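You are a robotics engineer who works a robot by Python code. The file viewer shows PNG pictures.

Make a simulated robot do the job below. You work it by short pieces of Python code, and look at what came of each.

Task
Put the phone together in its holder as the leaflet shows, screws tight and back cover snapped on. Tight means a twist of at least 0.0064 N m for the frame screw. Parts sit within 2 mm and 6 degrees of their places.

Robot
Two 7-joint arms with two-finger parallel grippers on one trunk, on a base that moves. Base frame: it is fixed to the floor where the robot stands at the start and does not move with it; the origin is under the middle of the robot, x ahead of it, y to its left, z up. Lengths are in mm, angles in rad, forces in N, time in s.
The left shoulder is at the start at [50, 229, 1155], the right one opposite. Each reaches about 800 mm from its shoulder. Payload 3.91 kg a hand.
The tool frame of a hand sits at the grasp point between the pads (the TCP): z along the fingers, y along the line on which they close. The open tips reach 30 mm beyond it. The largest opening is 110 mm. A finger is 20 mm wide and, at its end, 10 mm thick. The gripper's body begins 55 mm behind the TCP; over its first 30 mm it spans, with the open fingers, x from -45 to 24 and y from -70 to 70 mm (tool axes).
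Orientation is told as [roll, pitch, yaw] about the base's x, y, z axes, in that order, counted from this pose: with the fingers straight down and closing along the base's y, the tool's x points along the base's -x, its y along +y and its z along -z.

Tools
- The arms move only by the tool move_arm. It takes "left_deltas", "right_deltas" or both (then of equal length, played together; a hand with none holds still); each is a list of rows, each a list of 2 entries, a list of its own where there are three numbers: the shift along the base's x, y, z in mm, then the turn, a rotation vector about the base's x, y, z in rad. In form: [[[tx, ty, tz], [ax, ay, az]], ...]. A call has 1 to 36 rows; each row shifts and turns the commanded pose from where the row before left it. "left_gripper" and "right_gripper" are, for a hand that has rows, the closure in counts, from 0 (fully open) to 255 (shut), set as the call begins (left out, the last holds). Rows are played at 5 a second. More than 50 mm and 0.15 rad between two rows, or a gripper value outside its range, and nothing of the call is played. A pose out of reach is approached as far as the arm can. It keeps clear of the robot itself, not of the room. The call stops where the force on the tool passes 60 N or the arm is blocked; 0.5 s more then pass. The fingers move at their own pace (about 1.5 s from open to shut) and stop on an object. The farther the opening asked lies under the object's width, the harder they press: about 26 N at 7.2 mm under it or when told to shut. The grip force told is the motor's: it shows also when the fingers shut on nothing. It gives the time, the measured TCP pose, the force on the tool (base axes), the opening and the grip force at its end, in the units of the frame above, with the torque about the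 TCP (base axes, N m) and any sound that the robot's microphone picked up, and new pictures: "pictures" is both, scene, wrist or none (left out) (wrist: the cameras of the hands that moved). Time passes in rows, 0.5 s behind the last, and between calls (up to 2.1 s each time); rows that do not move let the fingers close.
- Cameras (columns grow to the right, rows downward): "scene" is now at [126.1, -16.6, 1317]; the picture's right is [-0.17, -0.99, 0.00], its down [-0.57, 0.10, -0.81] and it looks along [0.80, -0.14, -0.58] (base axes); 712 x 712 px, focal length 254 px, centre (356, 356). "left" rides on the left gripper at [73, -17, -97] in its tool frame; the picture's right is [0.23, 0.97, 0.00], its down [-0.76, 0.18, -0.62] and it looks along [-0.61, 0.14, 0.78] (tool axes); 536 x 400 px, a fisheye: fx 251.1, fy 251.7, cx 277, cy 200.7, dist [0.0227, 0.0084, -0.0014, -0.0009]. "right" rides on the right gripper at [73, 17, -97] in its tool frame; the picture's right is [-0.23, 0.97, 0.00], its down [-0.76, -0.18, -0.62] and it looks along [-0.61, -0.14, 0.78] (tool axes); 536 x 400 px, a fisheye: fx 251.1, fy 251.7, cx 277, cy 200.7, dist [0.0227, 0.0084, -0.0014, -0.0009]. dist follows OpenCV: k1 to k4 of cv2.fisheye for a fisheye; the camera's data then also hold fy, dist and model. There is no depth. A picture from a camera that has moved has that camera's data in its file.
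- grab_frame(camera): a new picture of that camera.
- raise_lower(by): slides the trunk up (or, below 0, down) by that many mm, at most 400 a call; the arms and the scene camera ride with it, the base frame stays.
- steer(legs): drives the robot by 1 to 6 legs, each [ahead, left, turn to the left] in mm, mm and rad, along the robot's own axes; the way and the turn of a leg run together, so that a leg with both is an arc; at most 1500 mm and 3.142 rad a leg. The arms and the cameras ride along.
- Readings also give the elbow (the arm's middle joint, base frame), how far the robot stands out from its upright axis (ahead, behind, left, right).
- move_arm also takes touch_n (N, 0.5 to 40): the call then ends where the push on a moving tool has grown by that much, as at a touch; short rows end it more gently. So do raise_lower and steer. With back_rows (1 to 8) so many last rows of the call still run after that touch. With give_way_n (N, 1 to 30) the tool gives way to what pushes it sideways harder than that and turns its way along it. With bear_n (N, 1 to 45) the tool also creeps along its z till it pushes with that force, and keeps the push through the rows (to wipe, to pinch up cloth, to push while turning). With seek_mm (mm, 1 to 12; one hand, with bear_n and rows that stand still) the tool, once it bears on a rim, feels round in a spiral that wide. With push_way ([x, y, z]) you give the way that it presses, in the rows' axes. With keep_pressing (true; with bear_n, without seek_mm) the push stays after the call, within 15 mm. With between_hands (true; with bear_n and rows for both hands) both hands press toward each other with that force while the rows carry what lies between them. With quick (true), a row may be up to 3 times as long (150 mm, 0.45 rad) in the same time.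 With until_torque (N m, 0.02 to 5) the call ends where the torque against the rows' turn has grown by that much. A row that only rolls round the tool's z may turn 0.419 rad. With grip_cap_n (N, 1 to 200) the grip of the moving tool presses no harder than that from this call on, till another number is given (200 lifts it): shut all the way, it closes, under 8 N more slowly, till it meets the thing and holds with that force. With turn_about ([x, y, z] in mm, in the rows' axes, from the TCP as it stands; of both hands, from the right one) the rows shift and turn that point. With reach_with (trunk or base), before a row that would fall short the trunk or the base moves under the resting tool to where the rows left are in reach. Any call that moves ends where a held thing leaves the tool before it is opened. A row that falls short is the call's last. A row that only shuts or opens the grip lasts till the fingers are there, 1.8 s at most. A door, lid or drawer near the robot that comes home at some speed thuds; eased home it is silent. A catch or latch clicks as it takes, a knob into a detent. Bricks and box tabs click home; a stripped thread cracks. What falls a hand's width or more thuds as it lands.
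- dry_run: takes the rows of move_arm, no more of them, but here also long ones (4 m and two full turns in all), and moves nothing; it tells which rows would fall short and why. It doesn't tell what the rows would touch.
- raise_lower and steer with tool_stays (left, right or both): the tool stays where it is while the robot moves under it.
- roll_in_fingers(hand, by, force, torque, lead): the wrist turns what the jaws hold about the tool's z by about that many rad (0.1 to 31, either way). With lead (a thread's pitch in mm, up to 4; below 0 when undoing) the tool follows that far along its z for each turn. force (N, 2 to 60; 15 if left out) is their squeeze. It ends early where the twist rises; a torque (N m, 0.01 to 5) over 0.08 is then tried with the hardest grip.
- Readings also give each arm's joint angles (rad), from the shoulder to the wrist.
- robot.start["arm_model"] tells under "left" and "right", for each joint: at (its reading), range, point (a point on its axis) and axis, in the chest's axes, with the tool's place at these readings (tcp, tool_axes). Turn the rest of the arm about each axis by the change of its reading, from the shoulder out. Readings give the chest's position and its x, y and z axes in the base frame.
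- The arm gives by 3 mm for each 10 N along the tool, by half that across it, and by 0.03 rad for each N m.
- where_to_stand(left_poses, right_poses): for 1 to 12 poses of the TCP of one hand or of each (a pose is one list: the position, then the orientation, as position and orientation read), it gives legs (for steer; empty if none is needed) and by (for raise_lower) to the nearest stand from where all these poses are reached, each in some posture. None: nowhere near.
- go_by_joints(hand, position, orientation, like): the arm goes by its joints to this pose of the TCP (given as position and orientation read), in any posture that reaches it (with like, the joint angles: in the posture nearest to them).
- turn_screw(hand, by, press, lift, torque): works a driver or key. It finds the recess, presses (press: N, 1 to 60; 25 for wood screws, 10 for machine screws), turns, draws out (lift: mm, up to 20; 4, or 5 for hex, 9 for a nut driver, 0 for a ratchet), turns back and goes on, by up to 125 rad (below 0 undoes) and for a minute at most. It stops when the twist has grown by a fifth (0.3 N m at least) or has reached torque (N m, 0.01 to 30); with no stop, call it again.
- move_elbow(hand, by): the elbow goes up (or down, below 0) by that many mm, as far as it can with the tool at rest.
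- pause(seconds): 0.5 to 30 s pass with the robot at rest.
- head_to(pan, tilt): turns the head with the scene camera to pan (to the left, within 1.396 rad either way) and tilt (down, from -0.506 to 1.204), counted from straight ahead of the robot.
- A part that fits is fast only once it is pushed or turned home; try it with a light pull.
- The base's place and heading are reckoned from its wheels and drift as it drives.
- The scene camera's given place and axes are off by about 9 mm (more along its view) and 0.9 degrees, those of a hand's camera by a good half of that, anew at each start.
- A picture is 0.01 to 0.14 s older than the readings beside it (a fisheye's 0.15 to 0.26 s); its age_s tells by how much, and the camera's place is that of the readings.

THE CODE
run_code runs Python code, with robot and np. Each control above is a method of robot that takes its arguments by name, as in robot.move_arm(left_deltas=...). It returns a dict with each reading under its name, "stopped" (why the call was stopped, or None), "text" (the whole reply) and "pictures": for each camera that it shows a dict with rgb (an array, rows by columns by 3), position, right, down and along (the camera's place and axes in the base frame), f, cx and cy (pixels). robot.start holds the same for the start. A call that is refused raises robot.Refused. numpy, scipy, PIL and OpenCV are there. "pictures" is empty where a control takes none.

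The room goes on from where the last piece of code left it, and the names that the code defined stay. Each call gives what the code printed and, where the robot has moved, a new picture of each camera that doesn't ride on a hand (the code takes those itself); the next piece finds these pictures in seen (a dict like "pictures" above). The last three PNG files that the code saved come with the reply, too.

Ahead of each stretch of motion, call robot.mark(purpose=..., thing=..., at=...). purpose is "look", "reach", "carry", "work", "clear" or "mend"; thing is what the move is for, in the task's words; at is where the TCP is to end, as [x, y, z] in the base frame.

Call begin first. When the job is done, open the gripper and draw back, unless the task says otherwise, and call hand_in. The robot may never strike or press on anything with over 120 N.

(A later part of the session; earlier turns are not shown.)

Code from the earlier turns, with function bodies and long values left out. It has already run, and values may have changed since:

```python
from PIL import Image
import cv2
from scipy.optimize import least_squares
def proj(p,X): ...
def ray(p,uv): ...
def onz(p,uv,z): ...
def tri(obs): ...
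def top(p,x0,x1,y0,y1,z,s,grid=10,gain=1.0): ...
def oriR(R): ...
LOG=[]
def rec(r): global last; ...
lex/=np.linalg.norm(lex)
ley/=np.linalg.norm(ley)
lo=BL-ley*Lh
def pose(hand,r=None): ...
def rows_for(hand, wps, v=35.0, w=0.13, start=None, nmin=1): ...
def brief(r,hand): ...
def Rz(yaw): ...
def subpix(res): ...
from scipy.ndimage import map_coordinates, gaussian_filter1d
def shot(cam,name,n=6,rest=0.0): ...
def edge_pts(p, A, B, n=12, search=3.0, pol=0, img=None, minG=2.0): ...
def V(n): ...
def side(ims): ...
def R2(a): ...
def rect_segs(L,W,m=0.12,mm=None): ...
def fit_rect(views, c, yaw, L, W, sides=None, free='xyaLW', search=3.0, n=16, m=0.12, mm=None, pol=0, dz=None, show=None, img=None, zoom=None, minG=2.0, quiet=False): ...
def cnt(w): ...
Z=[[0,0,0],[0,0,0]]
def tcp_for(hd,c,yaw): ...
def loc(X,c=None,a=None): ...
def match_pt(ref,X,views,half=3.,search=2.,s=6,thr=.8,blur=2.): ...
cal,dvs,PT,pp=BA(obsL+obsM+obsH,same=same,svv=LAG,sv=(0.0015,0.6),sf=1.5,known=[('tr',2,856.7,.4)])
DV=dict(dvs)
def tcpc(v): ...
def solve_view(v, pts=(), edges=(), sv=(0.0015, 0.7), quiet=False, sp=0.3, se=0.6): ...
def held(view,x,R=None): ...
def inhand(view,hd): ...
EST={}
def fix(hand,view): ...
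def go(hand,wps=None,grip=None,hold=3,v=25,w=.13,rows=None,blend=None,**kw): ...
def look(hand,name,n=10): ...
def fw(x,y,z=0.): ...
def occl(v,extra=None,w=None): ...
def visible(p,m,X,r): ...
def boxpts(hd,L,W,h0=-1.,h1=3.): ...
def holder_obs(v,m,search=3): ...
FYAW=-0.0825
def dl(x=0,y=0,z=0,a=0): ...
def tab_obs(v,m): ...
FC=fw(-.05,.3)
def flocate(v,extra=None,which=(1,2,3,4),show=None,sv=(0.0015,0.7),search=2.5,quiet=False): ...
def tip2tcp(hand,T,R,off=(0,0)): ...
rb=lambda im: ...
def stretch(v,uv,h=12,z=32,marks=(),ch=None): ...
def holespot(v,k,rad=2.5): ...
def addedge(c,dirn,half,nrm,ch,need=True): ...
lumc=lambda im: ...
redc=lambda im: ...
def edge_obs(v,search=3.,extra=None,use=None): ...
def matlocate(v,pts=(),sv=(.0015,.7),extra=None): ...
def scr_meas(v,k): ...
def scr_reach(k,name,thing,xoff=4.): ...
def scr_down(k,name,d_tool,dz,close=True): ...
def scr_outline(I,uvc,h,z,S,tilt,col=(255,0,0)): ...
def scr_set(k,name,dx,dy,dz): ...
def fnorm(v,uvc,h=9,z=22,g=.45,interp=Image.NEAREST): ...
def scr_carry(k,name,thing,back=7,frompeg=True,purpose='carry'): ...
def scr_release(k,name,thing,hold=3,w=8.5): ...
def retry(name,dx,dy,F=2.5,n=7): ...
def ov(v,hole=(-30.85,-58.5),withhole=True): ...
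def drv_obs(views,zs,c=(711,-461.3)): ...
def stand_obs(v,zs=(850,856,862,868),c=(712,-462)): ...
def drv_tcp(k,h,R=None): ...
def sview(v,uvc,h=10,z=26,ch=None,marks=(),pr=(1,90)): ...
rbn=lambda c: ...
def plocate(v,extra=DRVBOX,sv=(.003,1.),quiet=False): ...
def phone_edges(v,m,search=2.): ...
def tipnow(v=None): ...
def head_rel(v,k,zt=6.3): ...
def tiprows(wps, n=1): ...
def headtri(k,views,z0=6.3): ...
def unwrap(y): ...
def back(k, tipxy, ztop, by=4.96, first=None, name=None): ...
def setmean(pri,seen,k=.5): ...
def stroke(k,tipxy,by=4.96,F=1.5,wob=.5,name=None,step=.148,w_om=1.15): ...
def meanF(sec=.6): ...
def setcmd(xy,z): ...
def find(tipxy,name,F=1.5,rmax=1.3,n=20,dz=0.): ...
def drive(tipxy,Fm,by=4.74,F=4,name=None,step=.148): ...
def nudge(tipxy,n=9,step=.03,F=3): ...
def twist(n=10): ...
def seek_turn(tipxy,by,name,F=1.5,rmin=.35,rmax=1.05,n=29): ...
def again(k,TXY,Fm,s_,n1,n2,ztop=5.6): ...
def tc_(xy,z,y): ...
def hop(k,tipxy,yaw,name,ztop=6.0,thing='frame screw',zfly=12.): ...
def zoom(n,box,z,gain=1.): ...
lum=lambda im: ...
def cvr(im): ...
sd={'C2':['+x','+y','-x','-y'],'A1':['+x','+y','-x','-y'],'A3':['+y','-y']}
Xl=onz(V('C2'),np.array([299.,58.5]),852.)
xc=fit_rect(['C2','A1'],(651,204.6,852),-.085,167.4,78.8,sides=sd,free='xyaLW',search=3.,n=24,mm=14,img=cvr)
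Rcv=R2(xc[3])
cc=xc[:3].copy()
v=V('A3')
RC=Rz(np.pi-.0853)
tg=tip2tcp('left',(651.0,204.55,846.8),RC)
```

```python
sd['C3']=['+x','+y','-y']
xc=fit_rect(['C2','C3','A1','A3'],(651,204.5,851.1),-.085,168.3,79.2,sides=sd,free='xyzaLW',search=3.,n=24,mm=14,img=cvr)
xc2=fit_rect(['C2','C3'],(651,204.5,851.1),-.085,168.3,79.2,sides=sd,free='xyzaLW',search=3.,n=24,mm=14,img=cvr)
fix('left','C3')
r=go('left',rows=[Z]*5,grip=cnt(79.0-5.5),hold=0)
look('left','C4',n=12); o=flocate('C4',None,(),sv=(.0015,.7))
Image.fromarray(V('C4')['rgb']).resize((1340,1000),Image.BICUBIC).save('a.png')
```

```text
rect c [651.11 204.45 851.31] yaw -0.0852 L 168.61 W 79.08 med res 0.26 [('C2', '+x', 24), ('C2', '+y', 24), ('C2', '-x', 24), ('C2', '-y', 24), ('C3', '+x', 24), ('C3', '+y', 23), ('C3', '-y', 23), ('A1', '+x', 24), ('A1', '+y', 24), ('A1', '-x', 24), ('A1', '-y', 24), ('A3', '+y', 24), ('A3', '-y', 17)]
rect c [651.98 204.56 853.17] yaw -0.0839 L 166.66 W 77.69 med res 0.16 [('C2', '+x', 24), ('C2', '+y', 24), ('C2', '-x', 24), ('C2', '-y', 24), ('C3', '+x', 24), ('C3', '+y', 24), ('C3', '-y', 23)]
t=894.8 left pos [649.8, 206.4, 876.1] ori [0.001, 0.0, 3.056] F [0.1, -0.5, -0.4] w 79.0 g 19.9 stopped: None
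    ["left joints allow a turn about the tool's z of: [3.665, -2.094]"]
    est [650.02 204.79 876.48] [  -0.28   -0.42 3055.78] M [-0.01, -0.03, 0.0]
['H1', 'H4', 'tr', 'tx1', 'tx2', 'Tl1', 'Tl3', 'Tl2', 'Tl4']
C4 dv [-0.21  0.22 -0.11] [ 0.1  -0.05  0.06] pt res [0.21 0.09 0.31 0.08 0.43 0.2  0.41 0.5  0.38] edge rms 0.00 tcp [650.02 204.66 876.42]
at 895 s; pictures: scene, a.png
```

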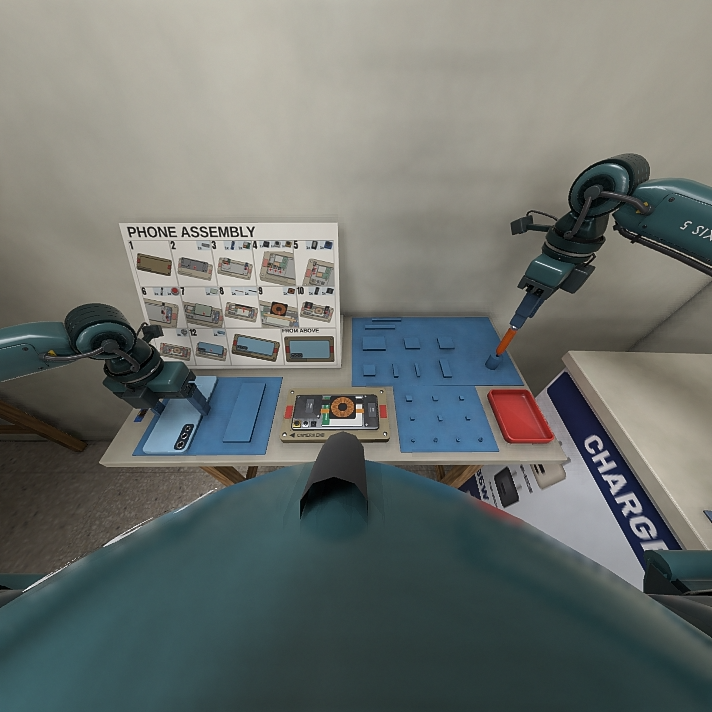

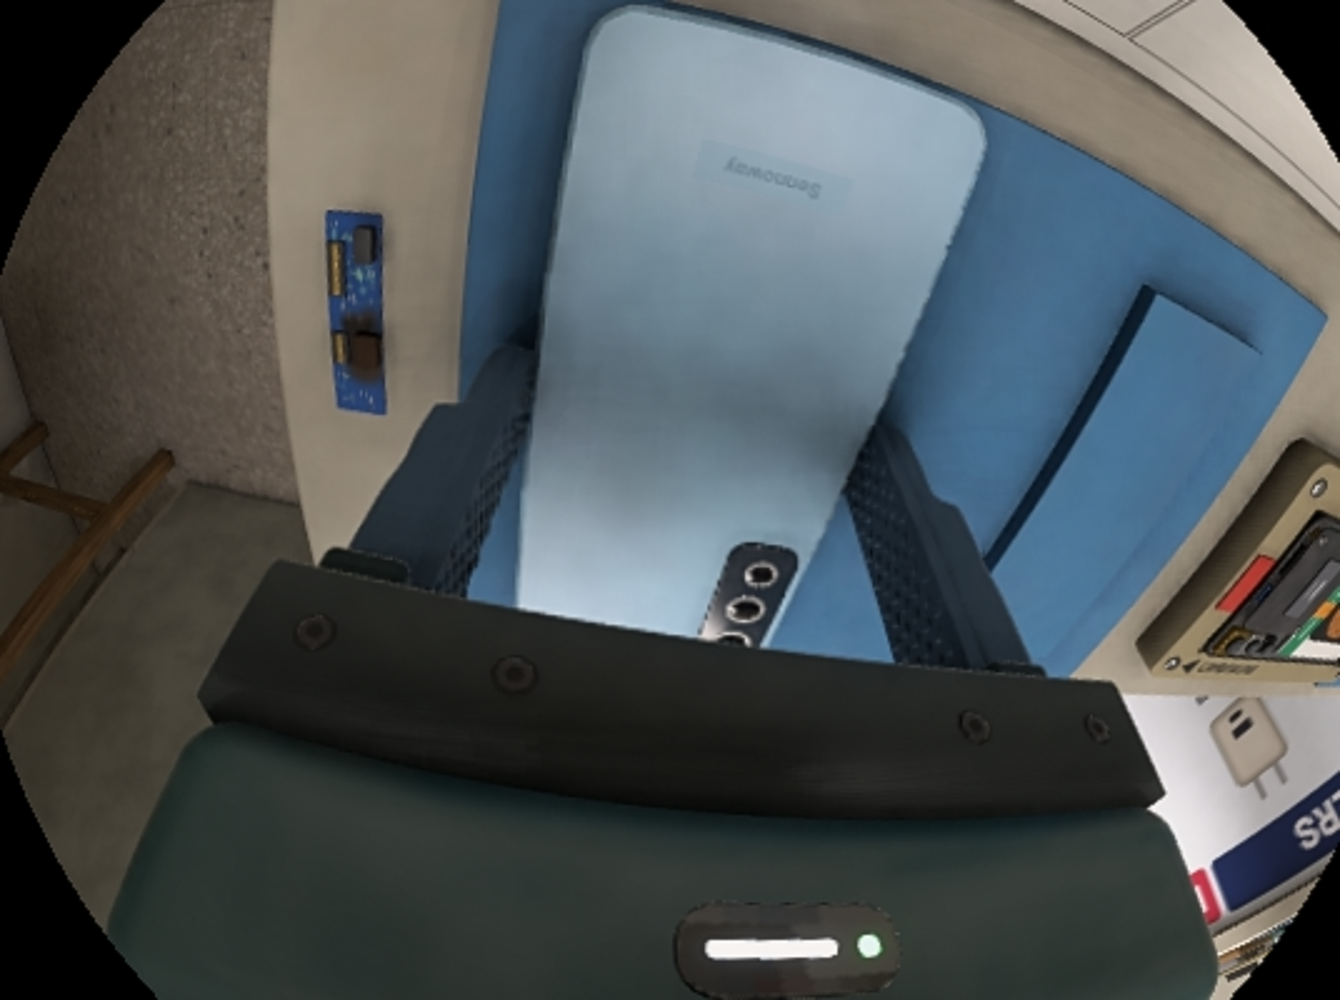

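```python
mC=occl('C4')
def cover_edges(vn,c,yaw,L=168.0,W=79.1,free='xya',show=None,z=None):
    p=V(vn); m=occl(vn); x=np.array([c[0],c[1],c[2],yaw,L,W],float); im=cvr(p['rgb']); fi=['xyzaLW'.index(k) for k in free]
    for s__ in (3.,1.5,1.2):
        E=[]
        for k,(A,B) in rect_segs(x[4],x[5],mm=13).items():
            A=x[:3]+R2(x[3])@np.array(A); B=x[:3]+R2(x[3])@np.array(B)
            for t,uv,nr in edge_pts(p,A,B,n=40 if 'y' in k else 24,search=s__,img=im):
                if visible(p,m,A+t*(B-A),2.5): E.append((k,t,uv,nr))
        def f(y):
            xx=x.copy(); xx[fi]=y; S=rect_segs(xx[4],xx[5],mm=13)
            X=np.array([xx[:3]+R2(xx[3])@(np.array(S[k][0])+t*(np.array(S[k][1])-S[k][0])) for k,t,_,_ in E])
            return ((proj(p,X)-np.array([e[2] for e in E]))*np.array([e[3] for e in E])).sum(1)
        rr=least_squares(f,x[fi],loss='soft_l1',f_scale=.3); x[fi]=rr.x
    print(vn,'cover',x[:3],'yaw %.4f L %.2f W %.2f'%tuple(x[3:]),{k:(sum(e[0]==k for e in E),round(float(np.median([r_ for e,r_ in zip(E,rr.fun) if e[0]==k] or [0])),2)) for k in('+x','+y','-x','-y')})
    return x
x4=cover_edges('C4',(651.3,204.5,851.5),-.085,free='xyza')
x4b=cover_edges('C4',(651.3,204.5,851.5),-.085,free='xya')
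for n in ('C2','A1'): cover_edges(n,(651.3,204.5,851.5),-.085,free='xyaLW')
HC=held('C4',x4b); print(HC[0],HC[1])
# lens rings as a check along the length
def ring(vn,X,r0):
    p=V(vn); g=p['rgb'].astype(float).mean(2); best=None
    a=np.linspace(0,2*np.pi,48,endpoint=False)
    def sc(q):
        uv=proj(p,np.c_[q[0]+q[2]*np.cos(a),q[1]+q[2]*np.sin(a),np.full(48,X[2])]); return -np.sqrt(map_coordinates(g,[uv[:,1],uv[:,0]],order=1)).mean()
    from scipy.optimize import minimize
    q=minimize(sc,[X[0],X[1],r0],method='Nelder-Mead',options=dict(initial_simplex=np.array([X[0],X[1],r0])+np.r_[np.zeros((1,3)),np.eye(3)*.5])).x; return q
for vn in ('C2','A1','C4'):
    for X,r0 in (((608.43,180.94,854.4),4.4),((593.69,182.64,854.4),5.2),((577.3,184.1,854.4),6.2)):
        if vn=='C4' and r0>6: continue
        q=ring(vn,X,r0); print(vn,np.round(q,2),np.round((np.r_[q[:2],0]-np.r_[x4b[:2],0])@R2(x4b[3]),2))
```

```text
C4 cover [651.38 204.08 850.3 ] yaw -0.0855 L 168.00 W 79.10 {'+x': (19, 0.0), '+y': (24, -0.01), '-x': (0, 0.0), '-y': (28, 0.01)}
C4 cover [651.29 204.58 851.5 ] yaw -0.0825 L 168.00 W 79.10 {'+x': (19, -0.02), '+y': (22, 0.02), '-x': (0, 0.0), '-y': (28, -0.06)}
C2 cover [651.37 204.53 851.5 ] yaw -0.0845 L 168.23 W 78.52 {'+x': (23, 0.1), '+y': (40, -0.06), '-x': (24, -0.04), '-y': (40, 0.04)}
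A1 cover [650.66 204.43 851.5 ] yaw -0.0857 L 167.77 W 79.09 {'+x': (13, -0.0), '+y': (40, -0.0), '-x': (14, 0.01), '-y': (40, 0.01)}
[ 1.29 -0.03 24.92] [[ 1. -0. -0.]
 [-0. -1. -0.]
 [-0.  0. -1.]]
C2 [608.37 181.31   4.07] [-40.85 -26.73   0.  ]
C2 [593.96 182.61   4.75] [-55.33 -26.62   0.  ]
C2 [577.61 184.22   5.65] [-71.75 -26.36   0.  ]
A1 [608.02 181.27   3.95] [-41.2 -26.8   0. ]
A1 [593.83 182.41   4.79] [-55.44 -26.83   0.  ]
A1 [577.29 183.88   5.69] [-72.04 -26.72   0.  ]
C4 [608.27 181.34   3.89] [-40.96 -26.71   0.  ]
C4 [593.71 182.63   4.88] [-55.57 -26.63   0.  ]
at 895 s; pictures: none, as the robot has not moved
```

```python
fix('left','C4')
HC=held('C4',np.array([651.33,204.5,851.3,-.084]))
SEAT=(0.1,0.1)
p,R=tcp_for(HC,fw(SEAT[0],SEAT[1],7.6+7.6),FYAW-np.pi/2)   # skirt's lower edge 7.6 mm over the deck
print(p,oriR(R))
robot.mark(purpose='carry',thing='back cover',at=list(map(float,p-[0,0,9.5])))
p0,R_0=EST['left']; y0=oriR(R_0)[2]; y1=oriR(R)[2]; N=14
wps=[(p0+[0,0,4],None,4),(p0+[0,0,14],None,10),(p0+[-1,-2,27],None,14)]
q0=p0+[-1,-2,27]
for i in range(1,N+1):
    f_=i/N; g_=.3*f_+.7*f_*f_*(3-2*f_); gx=min(1,g_*1.5)
    wps.append((np.array([q0[0]+gx*(p[0]-q0[0]),q0[1]+g_*(p[1]-q0[1]),q0[2]+(p[2]+7-q0[2])*f_+11*np.sin(np.pi*f_)**.7]),Rz(y0+(y1-y0)*min(1,.6*f_+.4*f_*f_*(3-2*f_))),49))
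wps+=[(p+[0,0,2.5],R,5),(p,R,2.5)]
rows=rows_for('left',wps,w=.148,start=tuple(EST['left'])); print(len(rows),robot.dry_run(left_deltas=rows)['text'])
r=go('left',rows=rows,hold=4)
look('left','C5',n=16)
Image.fromarray(V('C5')['rgb']).resize((1340,1000),Image.BICUBIC).save('a.png')
```

```text
[617.1  -97.06 899.07] [-0.   -0.    1.49]
19 every row is in reach
t=899.5 left pos [616.3, -96.6, 899.4] ori [0.0, -0.002, 1.489] F [-0.4, -0.7, 0.5] w 79.0 g 20.1 stopped: None
    ["left joints allow a turn about the tool's z of: [2.967, -2.967]"]
    est [616.86 -96.92 899.17] [  -0.09   -1.02 1487.39] M [-0.01, -0.01, 0.03]
at 900 s; pictures: scene, a.png
```

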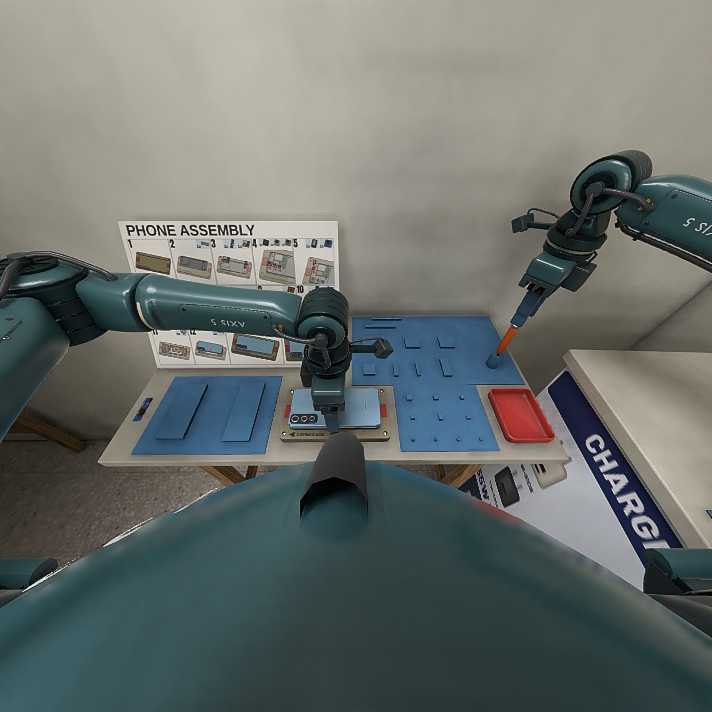

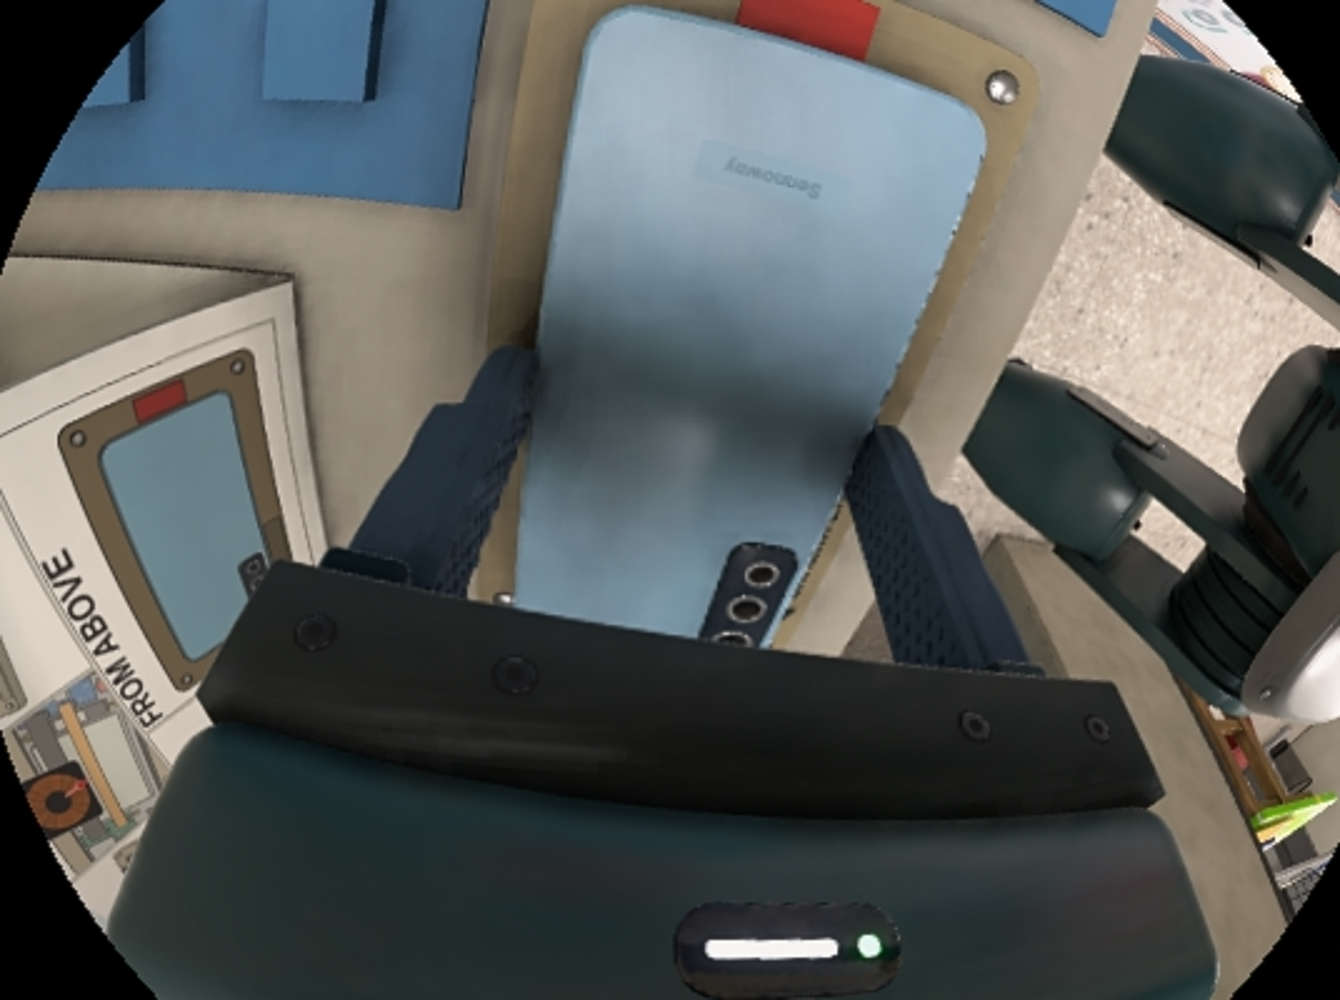

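```python
CBOX=boxpts(HC,168.4,79.5,-7.8,2.)
o=flocate('C5',CBOX,(),sv=(.002,.9))
c_,a_=inhand('C5',HC); print(loc(c_,FC,FYAW),a_-FYAW+np.pi/2)
E=edge_obs('C5',search=3,extra=CBOX,use=True); print(sorted(set(i for i,*_ in E)),len(E))
Image.fromarray(V('A11')['rgb']).resize((1340,1000),Image.BICUBIC).save('a.png'); print(DV.get('A11'),tcpc('A11')[0],oriR(tcpc('A11')[1]))
```

```text
['H3', 'Tr2']
C5 dv [ 0.25 -0.   -0.16] [-0.24 -0.24 -0.29] pt res [0.1 0.1] edge rms 0.00 tcp [617.15 -97.28 899.23]
[ 0.17 -0.1  15.36] 0.0008136705292440816
[] 0
[-0.   -0.   -0.    0.26  0.21 -0.69] [615.5  -99.07 886.89] [-0.01  0.    1.48]
at 900 s; pictures: a.png
```

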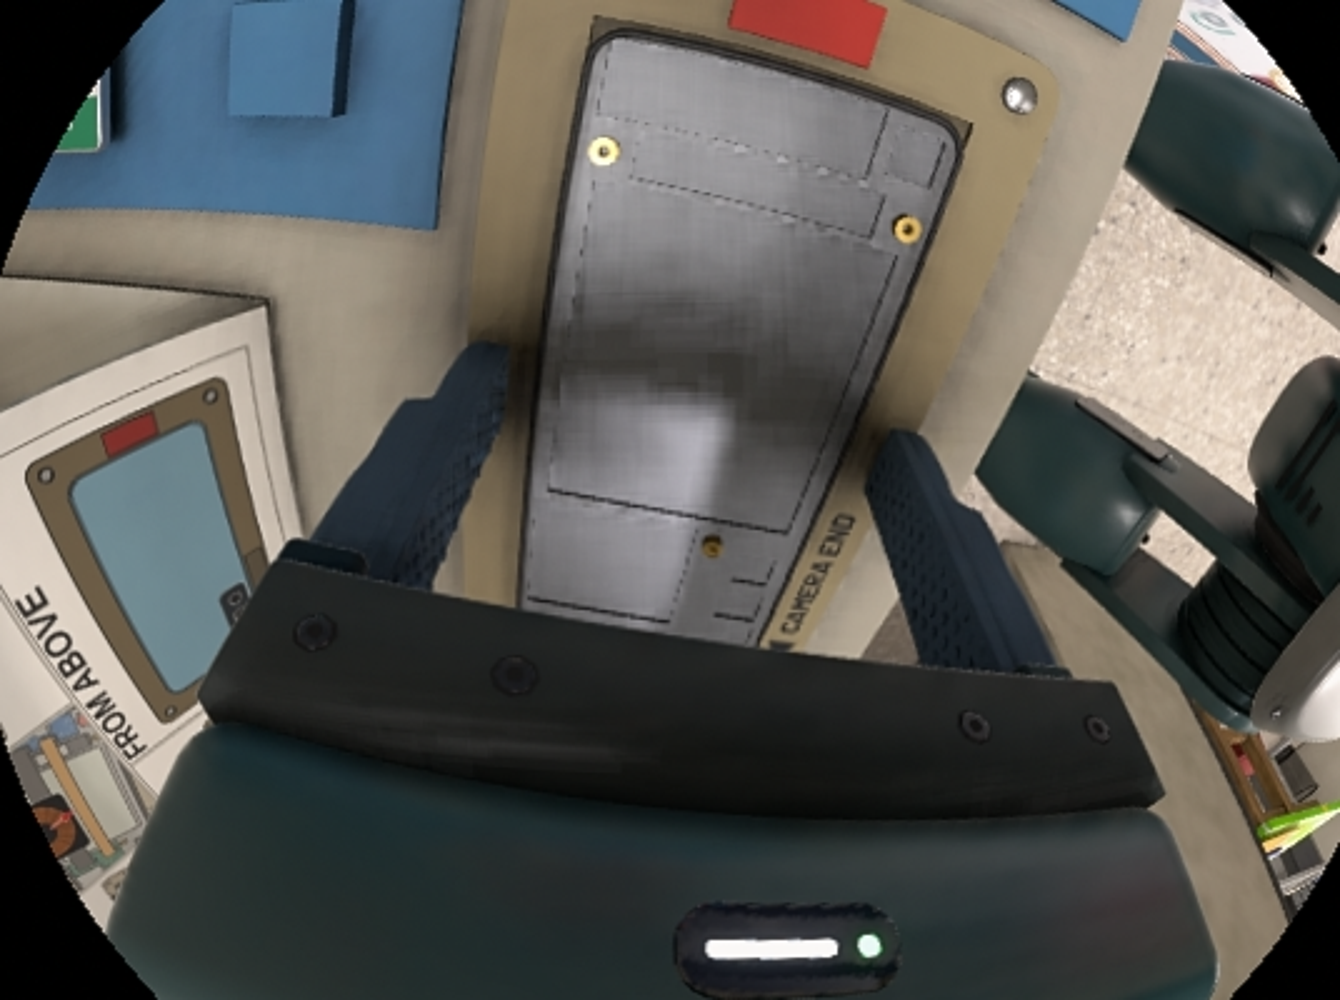

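```python
oA=flocate('A11',None,(),sv=(.002,.9))
def plane_match(ref,vn,uv0,P0,ex,ey,half=8,search=3,s=4,thr=.75):
    p0=V(ref); nrm=np.cross(ex,ey); d=ray(p0,np.array(uv0,float)); X=p0['position']+d*((P0-p0['position'])@nrm)/(d@nrm)
    def pt(p,h): 
        g=(np.arange(int(2*h*s))+.5)/s-h; G=X+g[None,:,None]*ex+g[:,None,None]*ey; uv=proj(p,G.reshape(-1,3)).reshape(len(g),len(g),2).astype(np.float32)
        return cv2.GaussianBlur(cv2.remap(p['rgb'],uv[...,0],uv[...,1],cv2.INTER_CUBIC).astype(np.float32),(0,0),2.)
    T=pt(p0,half); A=pt(V(vn),half+search); a,b,m_=subpix(cv2.matchTemplate(A,T,cv2.TM_CCOEFF_NORMED))
    Y=X+(a/s-search)*ex+(b/s-search)*ey
    return X,proj(V(vn),Y),m_
EX,EY=np.array([1.,0,0]),np.array([0,1.,0])
FEAT=[((174.5,91),np.array([0,0,843.3]),EX,EY,7),((449,16),np.array([0,0,843.3]),EX,EY,5),((408,38),np.array([0,0,857.]),EX,EY,6),((133,46),np.array([0,0,849.3]),EX,EY,5),
      ((84,158),lo,lex,ley,9),((52,173),lo,lex,ley,11),((18,190),lo,lex,ley,8),((68,282),lo,lex,ley,8),((18,255),lo,lex,ley,10),((33,290),lo,lex,ley,10),((98,140),lo,lex,ley,7)]
def clocate(vn,sv=(.002,.9),quiet=False):
    m=occl(vn,CBOX)
    for it in range(2):
        pts=[]; sc_=[]
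        for uv0,P0,ex,ey,hf in FEAT:
            X,uv,m_=plane_match('A11',vn,uv0,P0,ex,ey,half=hf); sc_.append(round(m_,2))
            if m_>.8 and 5<uv[0]<530 and 5<uv[1]<395 and m[int(uv[1]),int(uv[0])]: pts.append((X,uv,.4))
        for _,k,uv in holder_obs(vn,m,3)+tab_obs(vn,m): pts.append((PT[k],uv,.4))
        solve_view(vn,pts,sv=sv,quiet=quiet or it==0)
    if not quiet: print(sc_)
    c_,a_=inhand(vn,HC); t_,R_=tcpc(vn); Rw=R_@HC[1]; l=loc(c_,FC,FYAW)
    print(vn,'cover at',np.round(l,2),'yaw %.4f'%(a_-FYAW+np.pi/2),'tilt',np.round(Rw[:,2]@R2(FYAW)*1000,1)[:2]); return l,a_-FYAW+np.pi/2
clocate('C5')
c_,a_=inhand('C5',HC); x5=cover_edges('C5',c_,a_,free='xya'); print(loc(x5[:3],FC,FYAW),x5[3]-FYAW+np.pi/2)
for X,r0 in (((-26.7,41.0),3.95),((-26.7,55.3),4.8)):
    Xw=fw(X[0],X[1],loc(c_,FC,FYAW)[2]+3.1); q=ring('C5',Xw,r0); print(loc(np.r_[q[:2],Xw[2]],FC,FYAW))
```

```text
['H3', 'tx2', 'Tr2']
A11 dv [-0.4   0.59 -0.37] [ 0.3   0.13 -0.54] pt res [0.17 0.32 0.19] edge rms 0.00 tcp [615.36 -99.04 886.73]
C5 dv [ 0.55  1.4  -1.21] [-0.44  0.13 -0.51] pt res [0.09 0.12 0.13 0.3  0.13 0.12 0.27 0.1  0.01 0.05] edge rms 0.00 tcp [617.17 -97.15 899.61]
[0.99, 1.0, 0.99, 0.99, 1.0, 1.0, 1.0, 0.96, 0.99, 0.98, 0.96]
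C5 cover at [ 0.17  0.01 15.74] yaw 0.0025 tilt [0.2 0.2]
C5 cover [617.33 -98.75 874.49] yaw -1.6474 L 168.00 W 79.10 {'+x': (18, 0.0), '+y': (26, 0.5), '-x': (0, 0.0), '-y': (23, 1.19)}
[ 0.52 -0.25 15.74] 0.005932667764646293
[-26.63  40.82  18.84]
[-26.88  55.23  18.84]
at 900 s; pictures: none, as the robot has not moved
```

```python
fix('left','C5')
p1,R1=tcp_for(HC,fw(0.1,0.1,13.5),FYAW-np.pi/2+.0007); p2=p1-[0,0,10.5]
r=go('left',[(p1,R1,1.2),(p2,R1,.8)],hold=1,touch_n=4)
print([l for l in r['text'].split('\n') if 'heard' in l])
look('left','C6',n=16); clocate('C6')
print(r['left_force'],r['left_moment'])
Image.fromarray(V('C6')['rgb']).resize((1340,1000),Image.BICUBIC).save('a.png')
```

```text
t=903.0 left pos [616.4, -97.5, 889.7] ori [0.004, 0.001, 1.487] F [0.7, -0.1, 0.1] w 79.0 g 21.1 stopped: stopped in row 15 (left hand): the force on the tool changed by as much as was asked; the commanded pose now lies on the row's line, as far along as the tool got
    ["left joints allow a turn about the tool's z of: [2.967, -3.142]", 'heard: snap', "stopped in row 15 (left hand): the force on the tool changed by as much as was asked; the commanded pose now lies on the row's line, as far along as the tool got"]
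    est [617.1  -97.06 889.7 ] [  -0.13   -0.6  1487.41] M [-0.04, 0.11, -0.07]
['heard: snap']
C6 dv [0.78 0.99 0.54] [-0.04 -0.29  0.04] pt res [0.07 0.14 0.15 0.3  0.02 0.11 0.18 0.07 0.19 0.39] edge rms 0.00 tcp [617.06 -97.35 889.43]
[0.99, 1.0, 0.99, 0.99, 1.0, 1.0, 1.0, 0.99, 0.99, 0.99, 0.95]
C6 cover at [ 0.06 -0.21  5.56] yaw 0.0009 tilt [0.9 1. ]
[0.7, -0.1, 0.1] [-0.04, 0.11, -0.07]
at 903 s; pictures: scene, a.png
```

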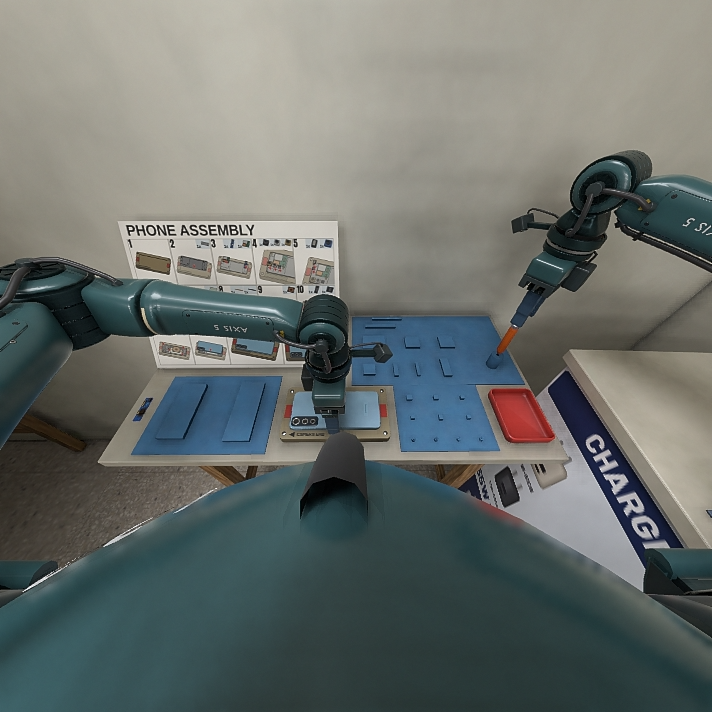

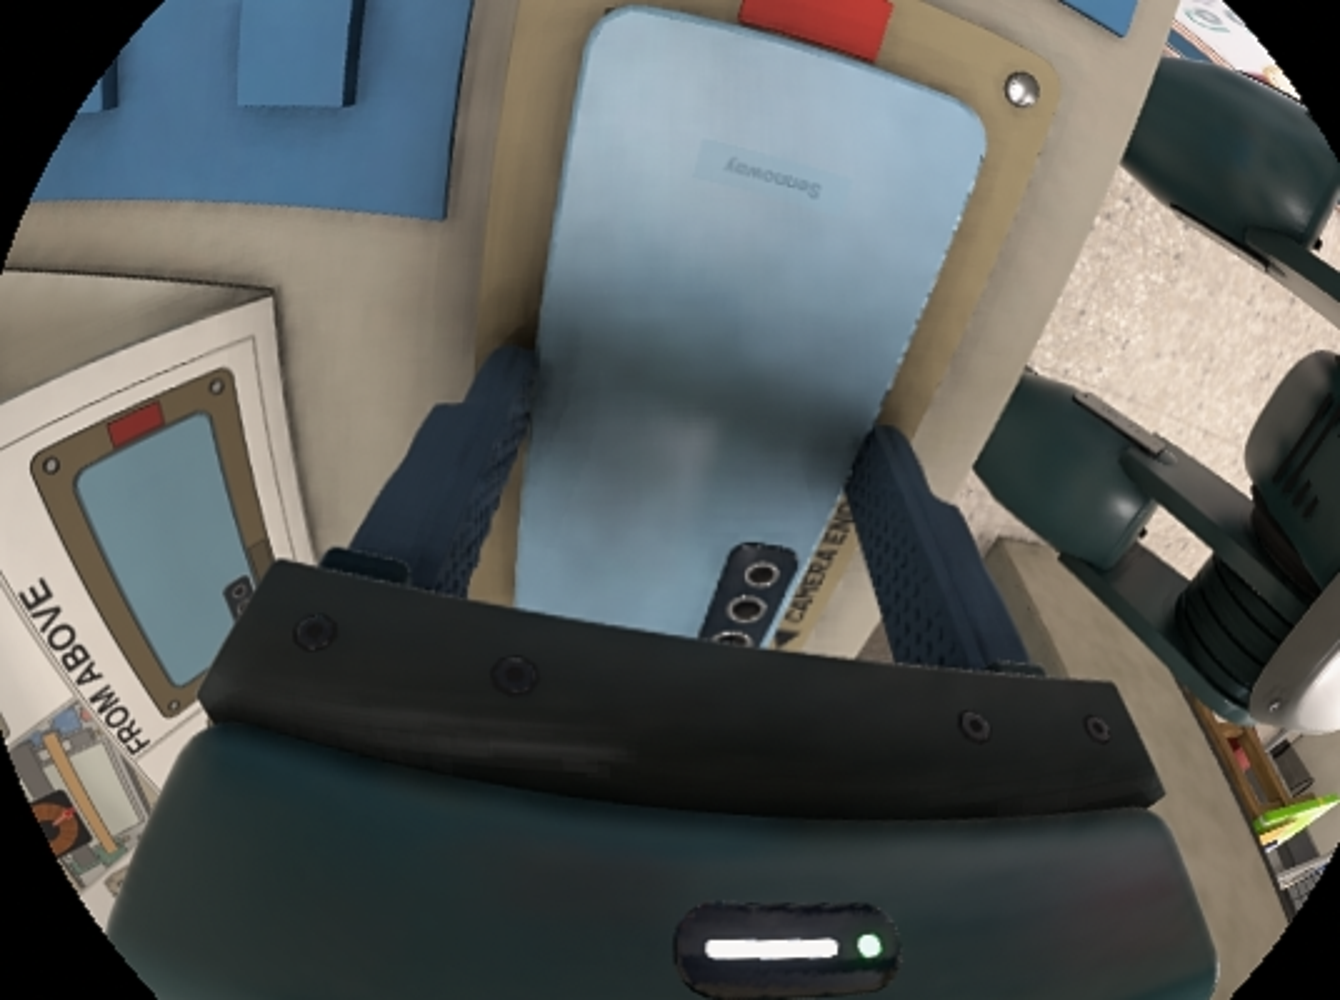

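```python
fix('left','C6')
robot.mark(purpose='work',thing='back cover',at=list(map(float,EST['left'][0])))
r=go('left',rows=[dl(z=-.8)]*10,hold=0,touch_n=16)
print(r['text'])
look('left','C7',n=16); clocate('C7')
```

```text
t=905.5 left pos [616.4, -97.5, 889.7] ori [0.006, 0.001, 1.487] F [-4.3, 0.1, 0.5] w 79.0 g 20.4 stopped: stopped in row 10 (left hand): the force on the tool changed by as much as was asked; the commanded pose now lies on the row's line, as far along as the tool got
    ["left joints allow a turn about the tool's z of: [2.967, -3.142]", "stopped in row 10 (left hand): the force on the tool changed by as much as was asked; the commanded pose now lies on the row's line, as far along as the tool got"]
    est [617.06 -97.35 889.7 ] [   0.76    0.41 1487.6 ] M [-0.03, 0.08, -0.07]
time_s: 905.5
left_position: [616.4, -97.5, 889.7]
left_orientation: [0.006, 0.001, 1.487]
left_force: [-4.3, 0.1, 0.5]
left_moment: [-0.03, 0.08, -0.07]
left_gripper_width: 79.0
left_grip_force: 20.4
left_joint angles: [1.45, 0.408, -1.707, 1.963, -1.74, 1.443, 0.014]
left_elbow: [625.7, 202.5, 1123.1]
right_position: [709.2, -462.2, 1014.2]
right_orientation: [-0.003, 0.002, -2.528]
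right_force: [0.3, 0.4, 0.3]
right_moment: [0.02, 0.03, -0.03]
right_gripper_width: 36.3
right_grip_force: 0.1
right_joint angles: [1.6, 1.004, -1.471, 1.635, -1.545, 1.693, -0.075]
right_elbow: [444.7, -597.9, 1164.3]
left joints allow a turn about the tool's z of: [2.967, -3.142]
trunk travel left (down, up): [-379.0, 124.0]
robot x, y, heading: [259.1, -97.7, -0.092]
stands out: [577.0, 295.0, 391.0, 543.0]
chest position: [257.8, -99.6, 1158.8]
chest axes: [[0.9953, -0.0965, 0.0003], [0.0965, 0.9953, -0.0001], [-0.0003, 0.0001, 1.0]]
head pan, tilt: [0.0, 0.85]
stopped in row 10 (left hand): the force on the tool changed by as much as was asked; the commanded pose now lies on the row's line, as far along as the tool got
C7 dv [0.41 0.51 0.45] [-0.12 -0.12  0.23] pt res [0.05 0.1  0.13 0.25 0.01 0.09 0.13 0.08 0.23 0.42] edge rms 0.00 tcp [617.11 -97.33 889.41]
[0.98, 1.0, 0.99, 0.99, 1.0, 1.0, 1.0, 0.99, 0.99, 0.99, 0.94]
C7 cover at [ 0.1  -0.21  5.55] yaw 0.0009 tilt [1.5 1.6]
at 905 s; pictures: scene
```

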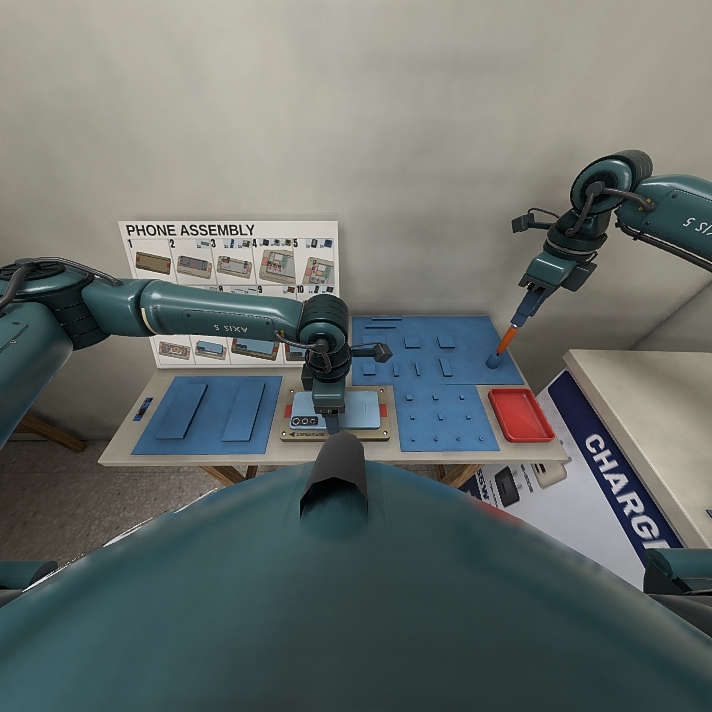

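```python
fix('left','C7')
r=go('left',rows=[dl(x=.2,z=.3)]*3+[dl(z=.3)]*4,hold=0,touch_n=2.5)
print([l for l in r['text'].split('\n') if 'heard' in l],r['left_force'])
look('left','C8',n=12); clocate('C8',quiet=True)
```

```text
t=906.8 left pos [616.4, -97.5, 889.7] ori [0.006, 0.001, 1.487] F [-3.4, 0.2, -0.1] w 79.0 g 20.1 stopped: stopped in row 4 (left hand): the force on the tool changed by as much as was asked; the commanded pose now lies on the row's line, as far along as the tool got
    ["left joints allow a turn about the tool's z of: [2.967, -3.142]", "stopped in row 4 (left hand): the force on the tool changed by as much as was asked; the commanded pose now lies on the row's line, as far along as the tool got"]
    est [617.71 -97.38 889.7 ] [   1.34    0.97 1487.57] M [-0.04, 0.16, -0.06]
[] [-3.4, 0.2, -0.1]
C8 cover at [ 0.15 -0.17  5.63] yaw 0.0006 tilt [3.1 1.6]
at 907 s; pictures: scene
```

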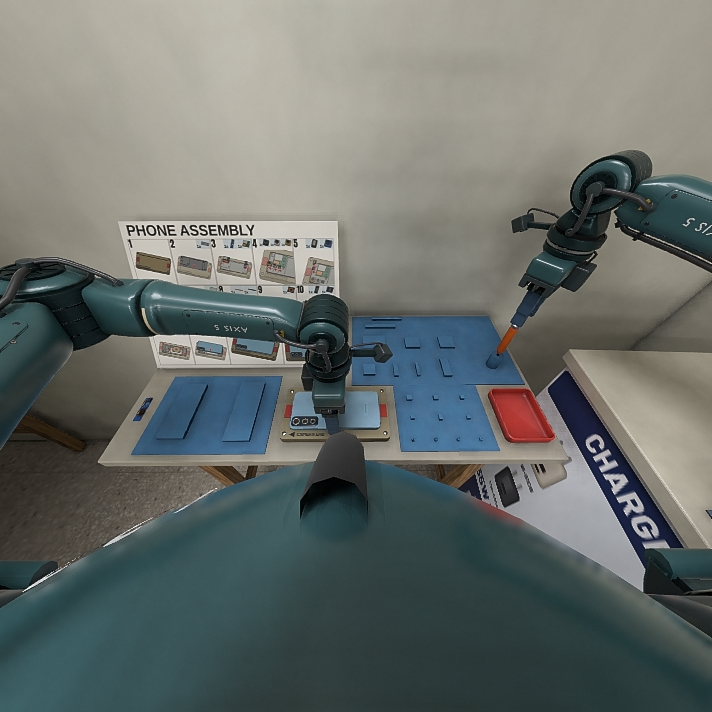

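```python
fix('left','C8'); p0=EST['left'][0].copy()
robot.mark(purpose='clear',thing='back cover',at=[float(p0[0]),float(p0[1]),float(p0[2]+85)])
rows=[Z]*3+rows_for('left',[(p0+[0,0,5],None,5),(p0+[0,0,18],None,13),(p0+[0,0,72],None,20),(p0+[0,0,85],None,13)],start=tuple(EST['left']))
r=go('left',rows=rows,grip=cnt(104),hold=3); print([l for l in r['text'].split('\n') if 'heard' in l])
look('left','C9',n=16); o=flocate('C9',None,(),sv=(.002,.9))
Image.fromarray(V('C9')['rgb']).resize((1340,1000),Image.BICUBIC).save('a.png')
from scipy.optimize import minimize
for X,r0 in (((-26.7,41.0),3.95),((-26.7,55.3),4.8),((-26.7,71.8),5.65)):
    Xw=fw(X[0],X[1],8.65); q=ring('C9',Xw,r0); print(X,loc(np.r_[q[:2],Xw[2]],FC,FYAW))
```

```text
t=909.8 left pos [619.3, -97.2, 976.4] ori [-0.004, 0.0, 1.489] F [0.7, 0.2, 0.3] w 104.1 g 0.0 stopped: None
    ["left joints allow a turn about the tool's z of: [2.967, -2.967]"]
    est [617.84 -97.27 975.07] [   0.9     0.72 1487.82] M [0.03, 0.03, 0.0]
[]
['H1', 'H3', 'H4', 'tr', 'tx1', 'tx2', 'Tl1', 'Tl3', 'Tl2', 'Tl4', 'Tr1', 'Tr2', 'Tr3']
C9 dv [-0.4  -0.94 -0.4 ] [-1.02  0.06 -0.26] pt res [0.58 0.23 0.42 0.43 0.2  0.2  0.32 0.24 1.98 1.96 0.39 0.17 0.14] edge rms 0.00 tcp [618.98 -97.19 975.33]
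(-26.7, 41.0) [-26.72  40.95   8.65]
(-26.7, 55.3) [-26.81  55.01   8.65]
(-26.7, 71.8) [-26.86  71.68   8.65]
at 910 s; pictures: scene, a.png
```

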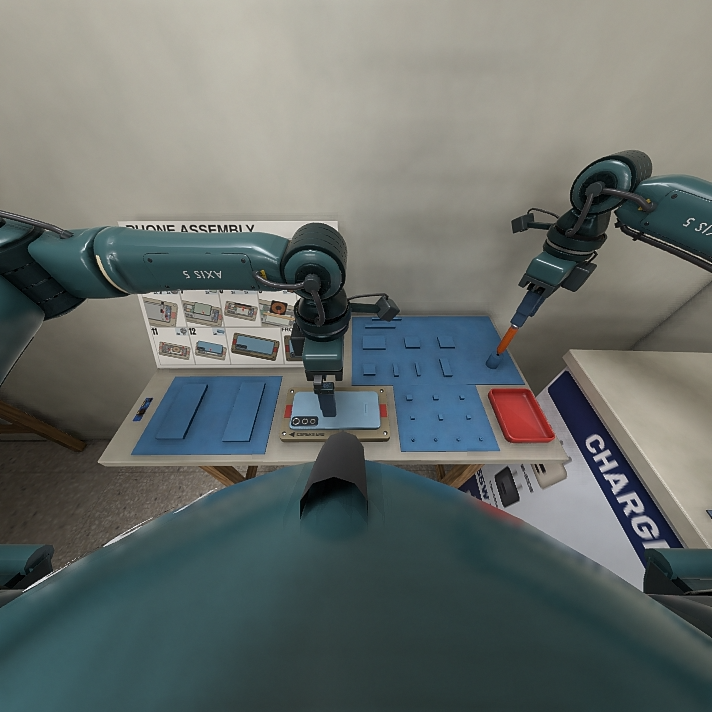

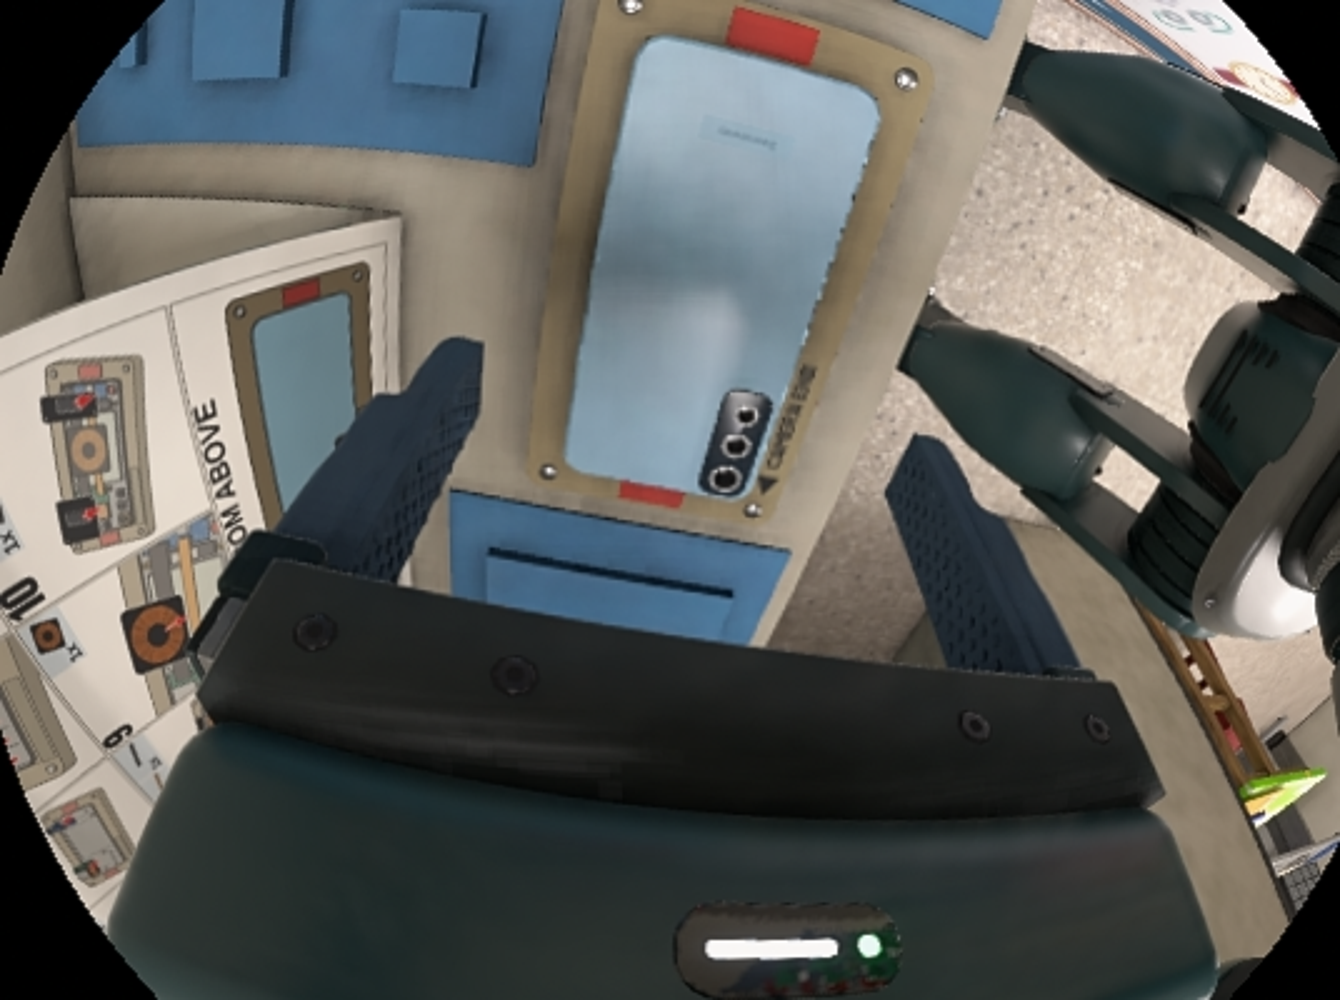

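```python
pl,_=pose('left'); pr,_=pose('right'); dL=np.array([585.,90.,1015.])-pl; dR=np.array([660.,-450.,1065.])-pr
robot.mark(purpose='clear',thing='phone',at=[585.,90.,1015.])
N=9; f=np.arange(N+1)/N; g=.25*f+.75*f*f*(3-2*f); w=np.diff(g)
Lr=[[list(map(float,dL*k)),[0,0,0]] for k in w]+[Z]; Rr=[[list(map(float,dR*k)),[0,0,0]] for k in w]+[Z]
print(robot.dry_run(left_deltas=Lr,right_deltas=Rr)['text'])
r=rec(robot.move_arm(left_deltas=Lr,right_deltas=Rr,left_gripper=cnt(104),right_gripper=cnt(104))); brief(r,'left'); brief(r,'right')
sc=shot('scene','S_fin',n=16)
Image.fromarray(sc['rgb']).crop((95,300,575,475)).resize((1680,612),Image.BICUBIC).save('a.png')
Image.fromarray(sc['rgb']).crop((270,380,410,452)).resize((1400,720),Image.BICUBIC).save('b.png')
print([ (i,l) for i,e in enumerate(LOG) for l in e.get('text','').split('\n') if 'heard' in l])
```

```text
every row is in reach
t=912.2 left pos [583.9, 90.0, 1013.1] ori [-0.004, 0.0, 1.486] F [-0.4, 0.2, -0.8] w 104.1 g 0.0 stopped: None
    ["left joints allow a turn about the tool's z of: [2.618, -3.316]", "right joints allow a turn about the tool's z of: [2.967, -2.967]"]
t=912.2 right pos [661.3, -452.3, 1064.7] ori [-0.001, 0.002, -2.528] F [0.4, -0.3, -0.2] w 103.9 g 0.0 stopped: None
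    ["left joints allow a turn about the tool's z of: [2.618, -3.316]", "right joints allow a turn about the tool's z of: [2.967, -2.967]"]
[(40, 'heard: snap'), (51, 'heard: snap'), (59, 'heard: snap'), (67, 'heard: snap, snap'), (76, 'heard: snap'), (85, 'heard: snap'), (92, 'heard: snap'), (99, 'heard: snap'), (107, 'heard: snap'), (117, 'heard: snap'), (127, 'heard: snap'), (135, 'heard: snap'), (142, 'heard: snap'), (148, 'heard: snap'), (154, 'heard: snap'), (327, 'heard: snap')]
at 912 s; pictures: scene, a.png, b.png
```

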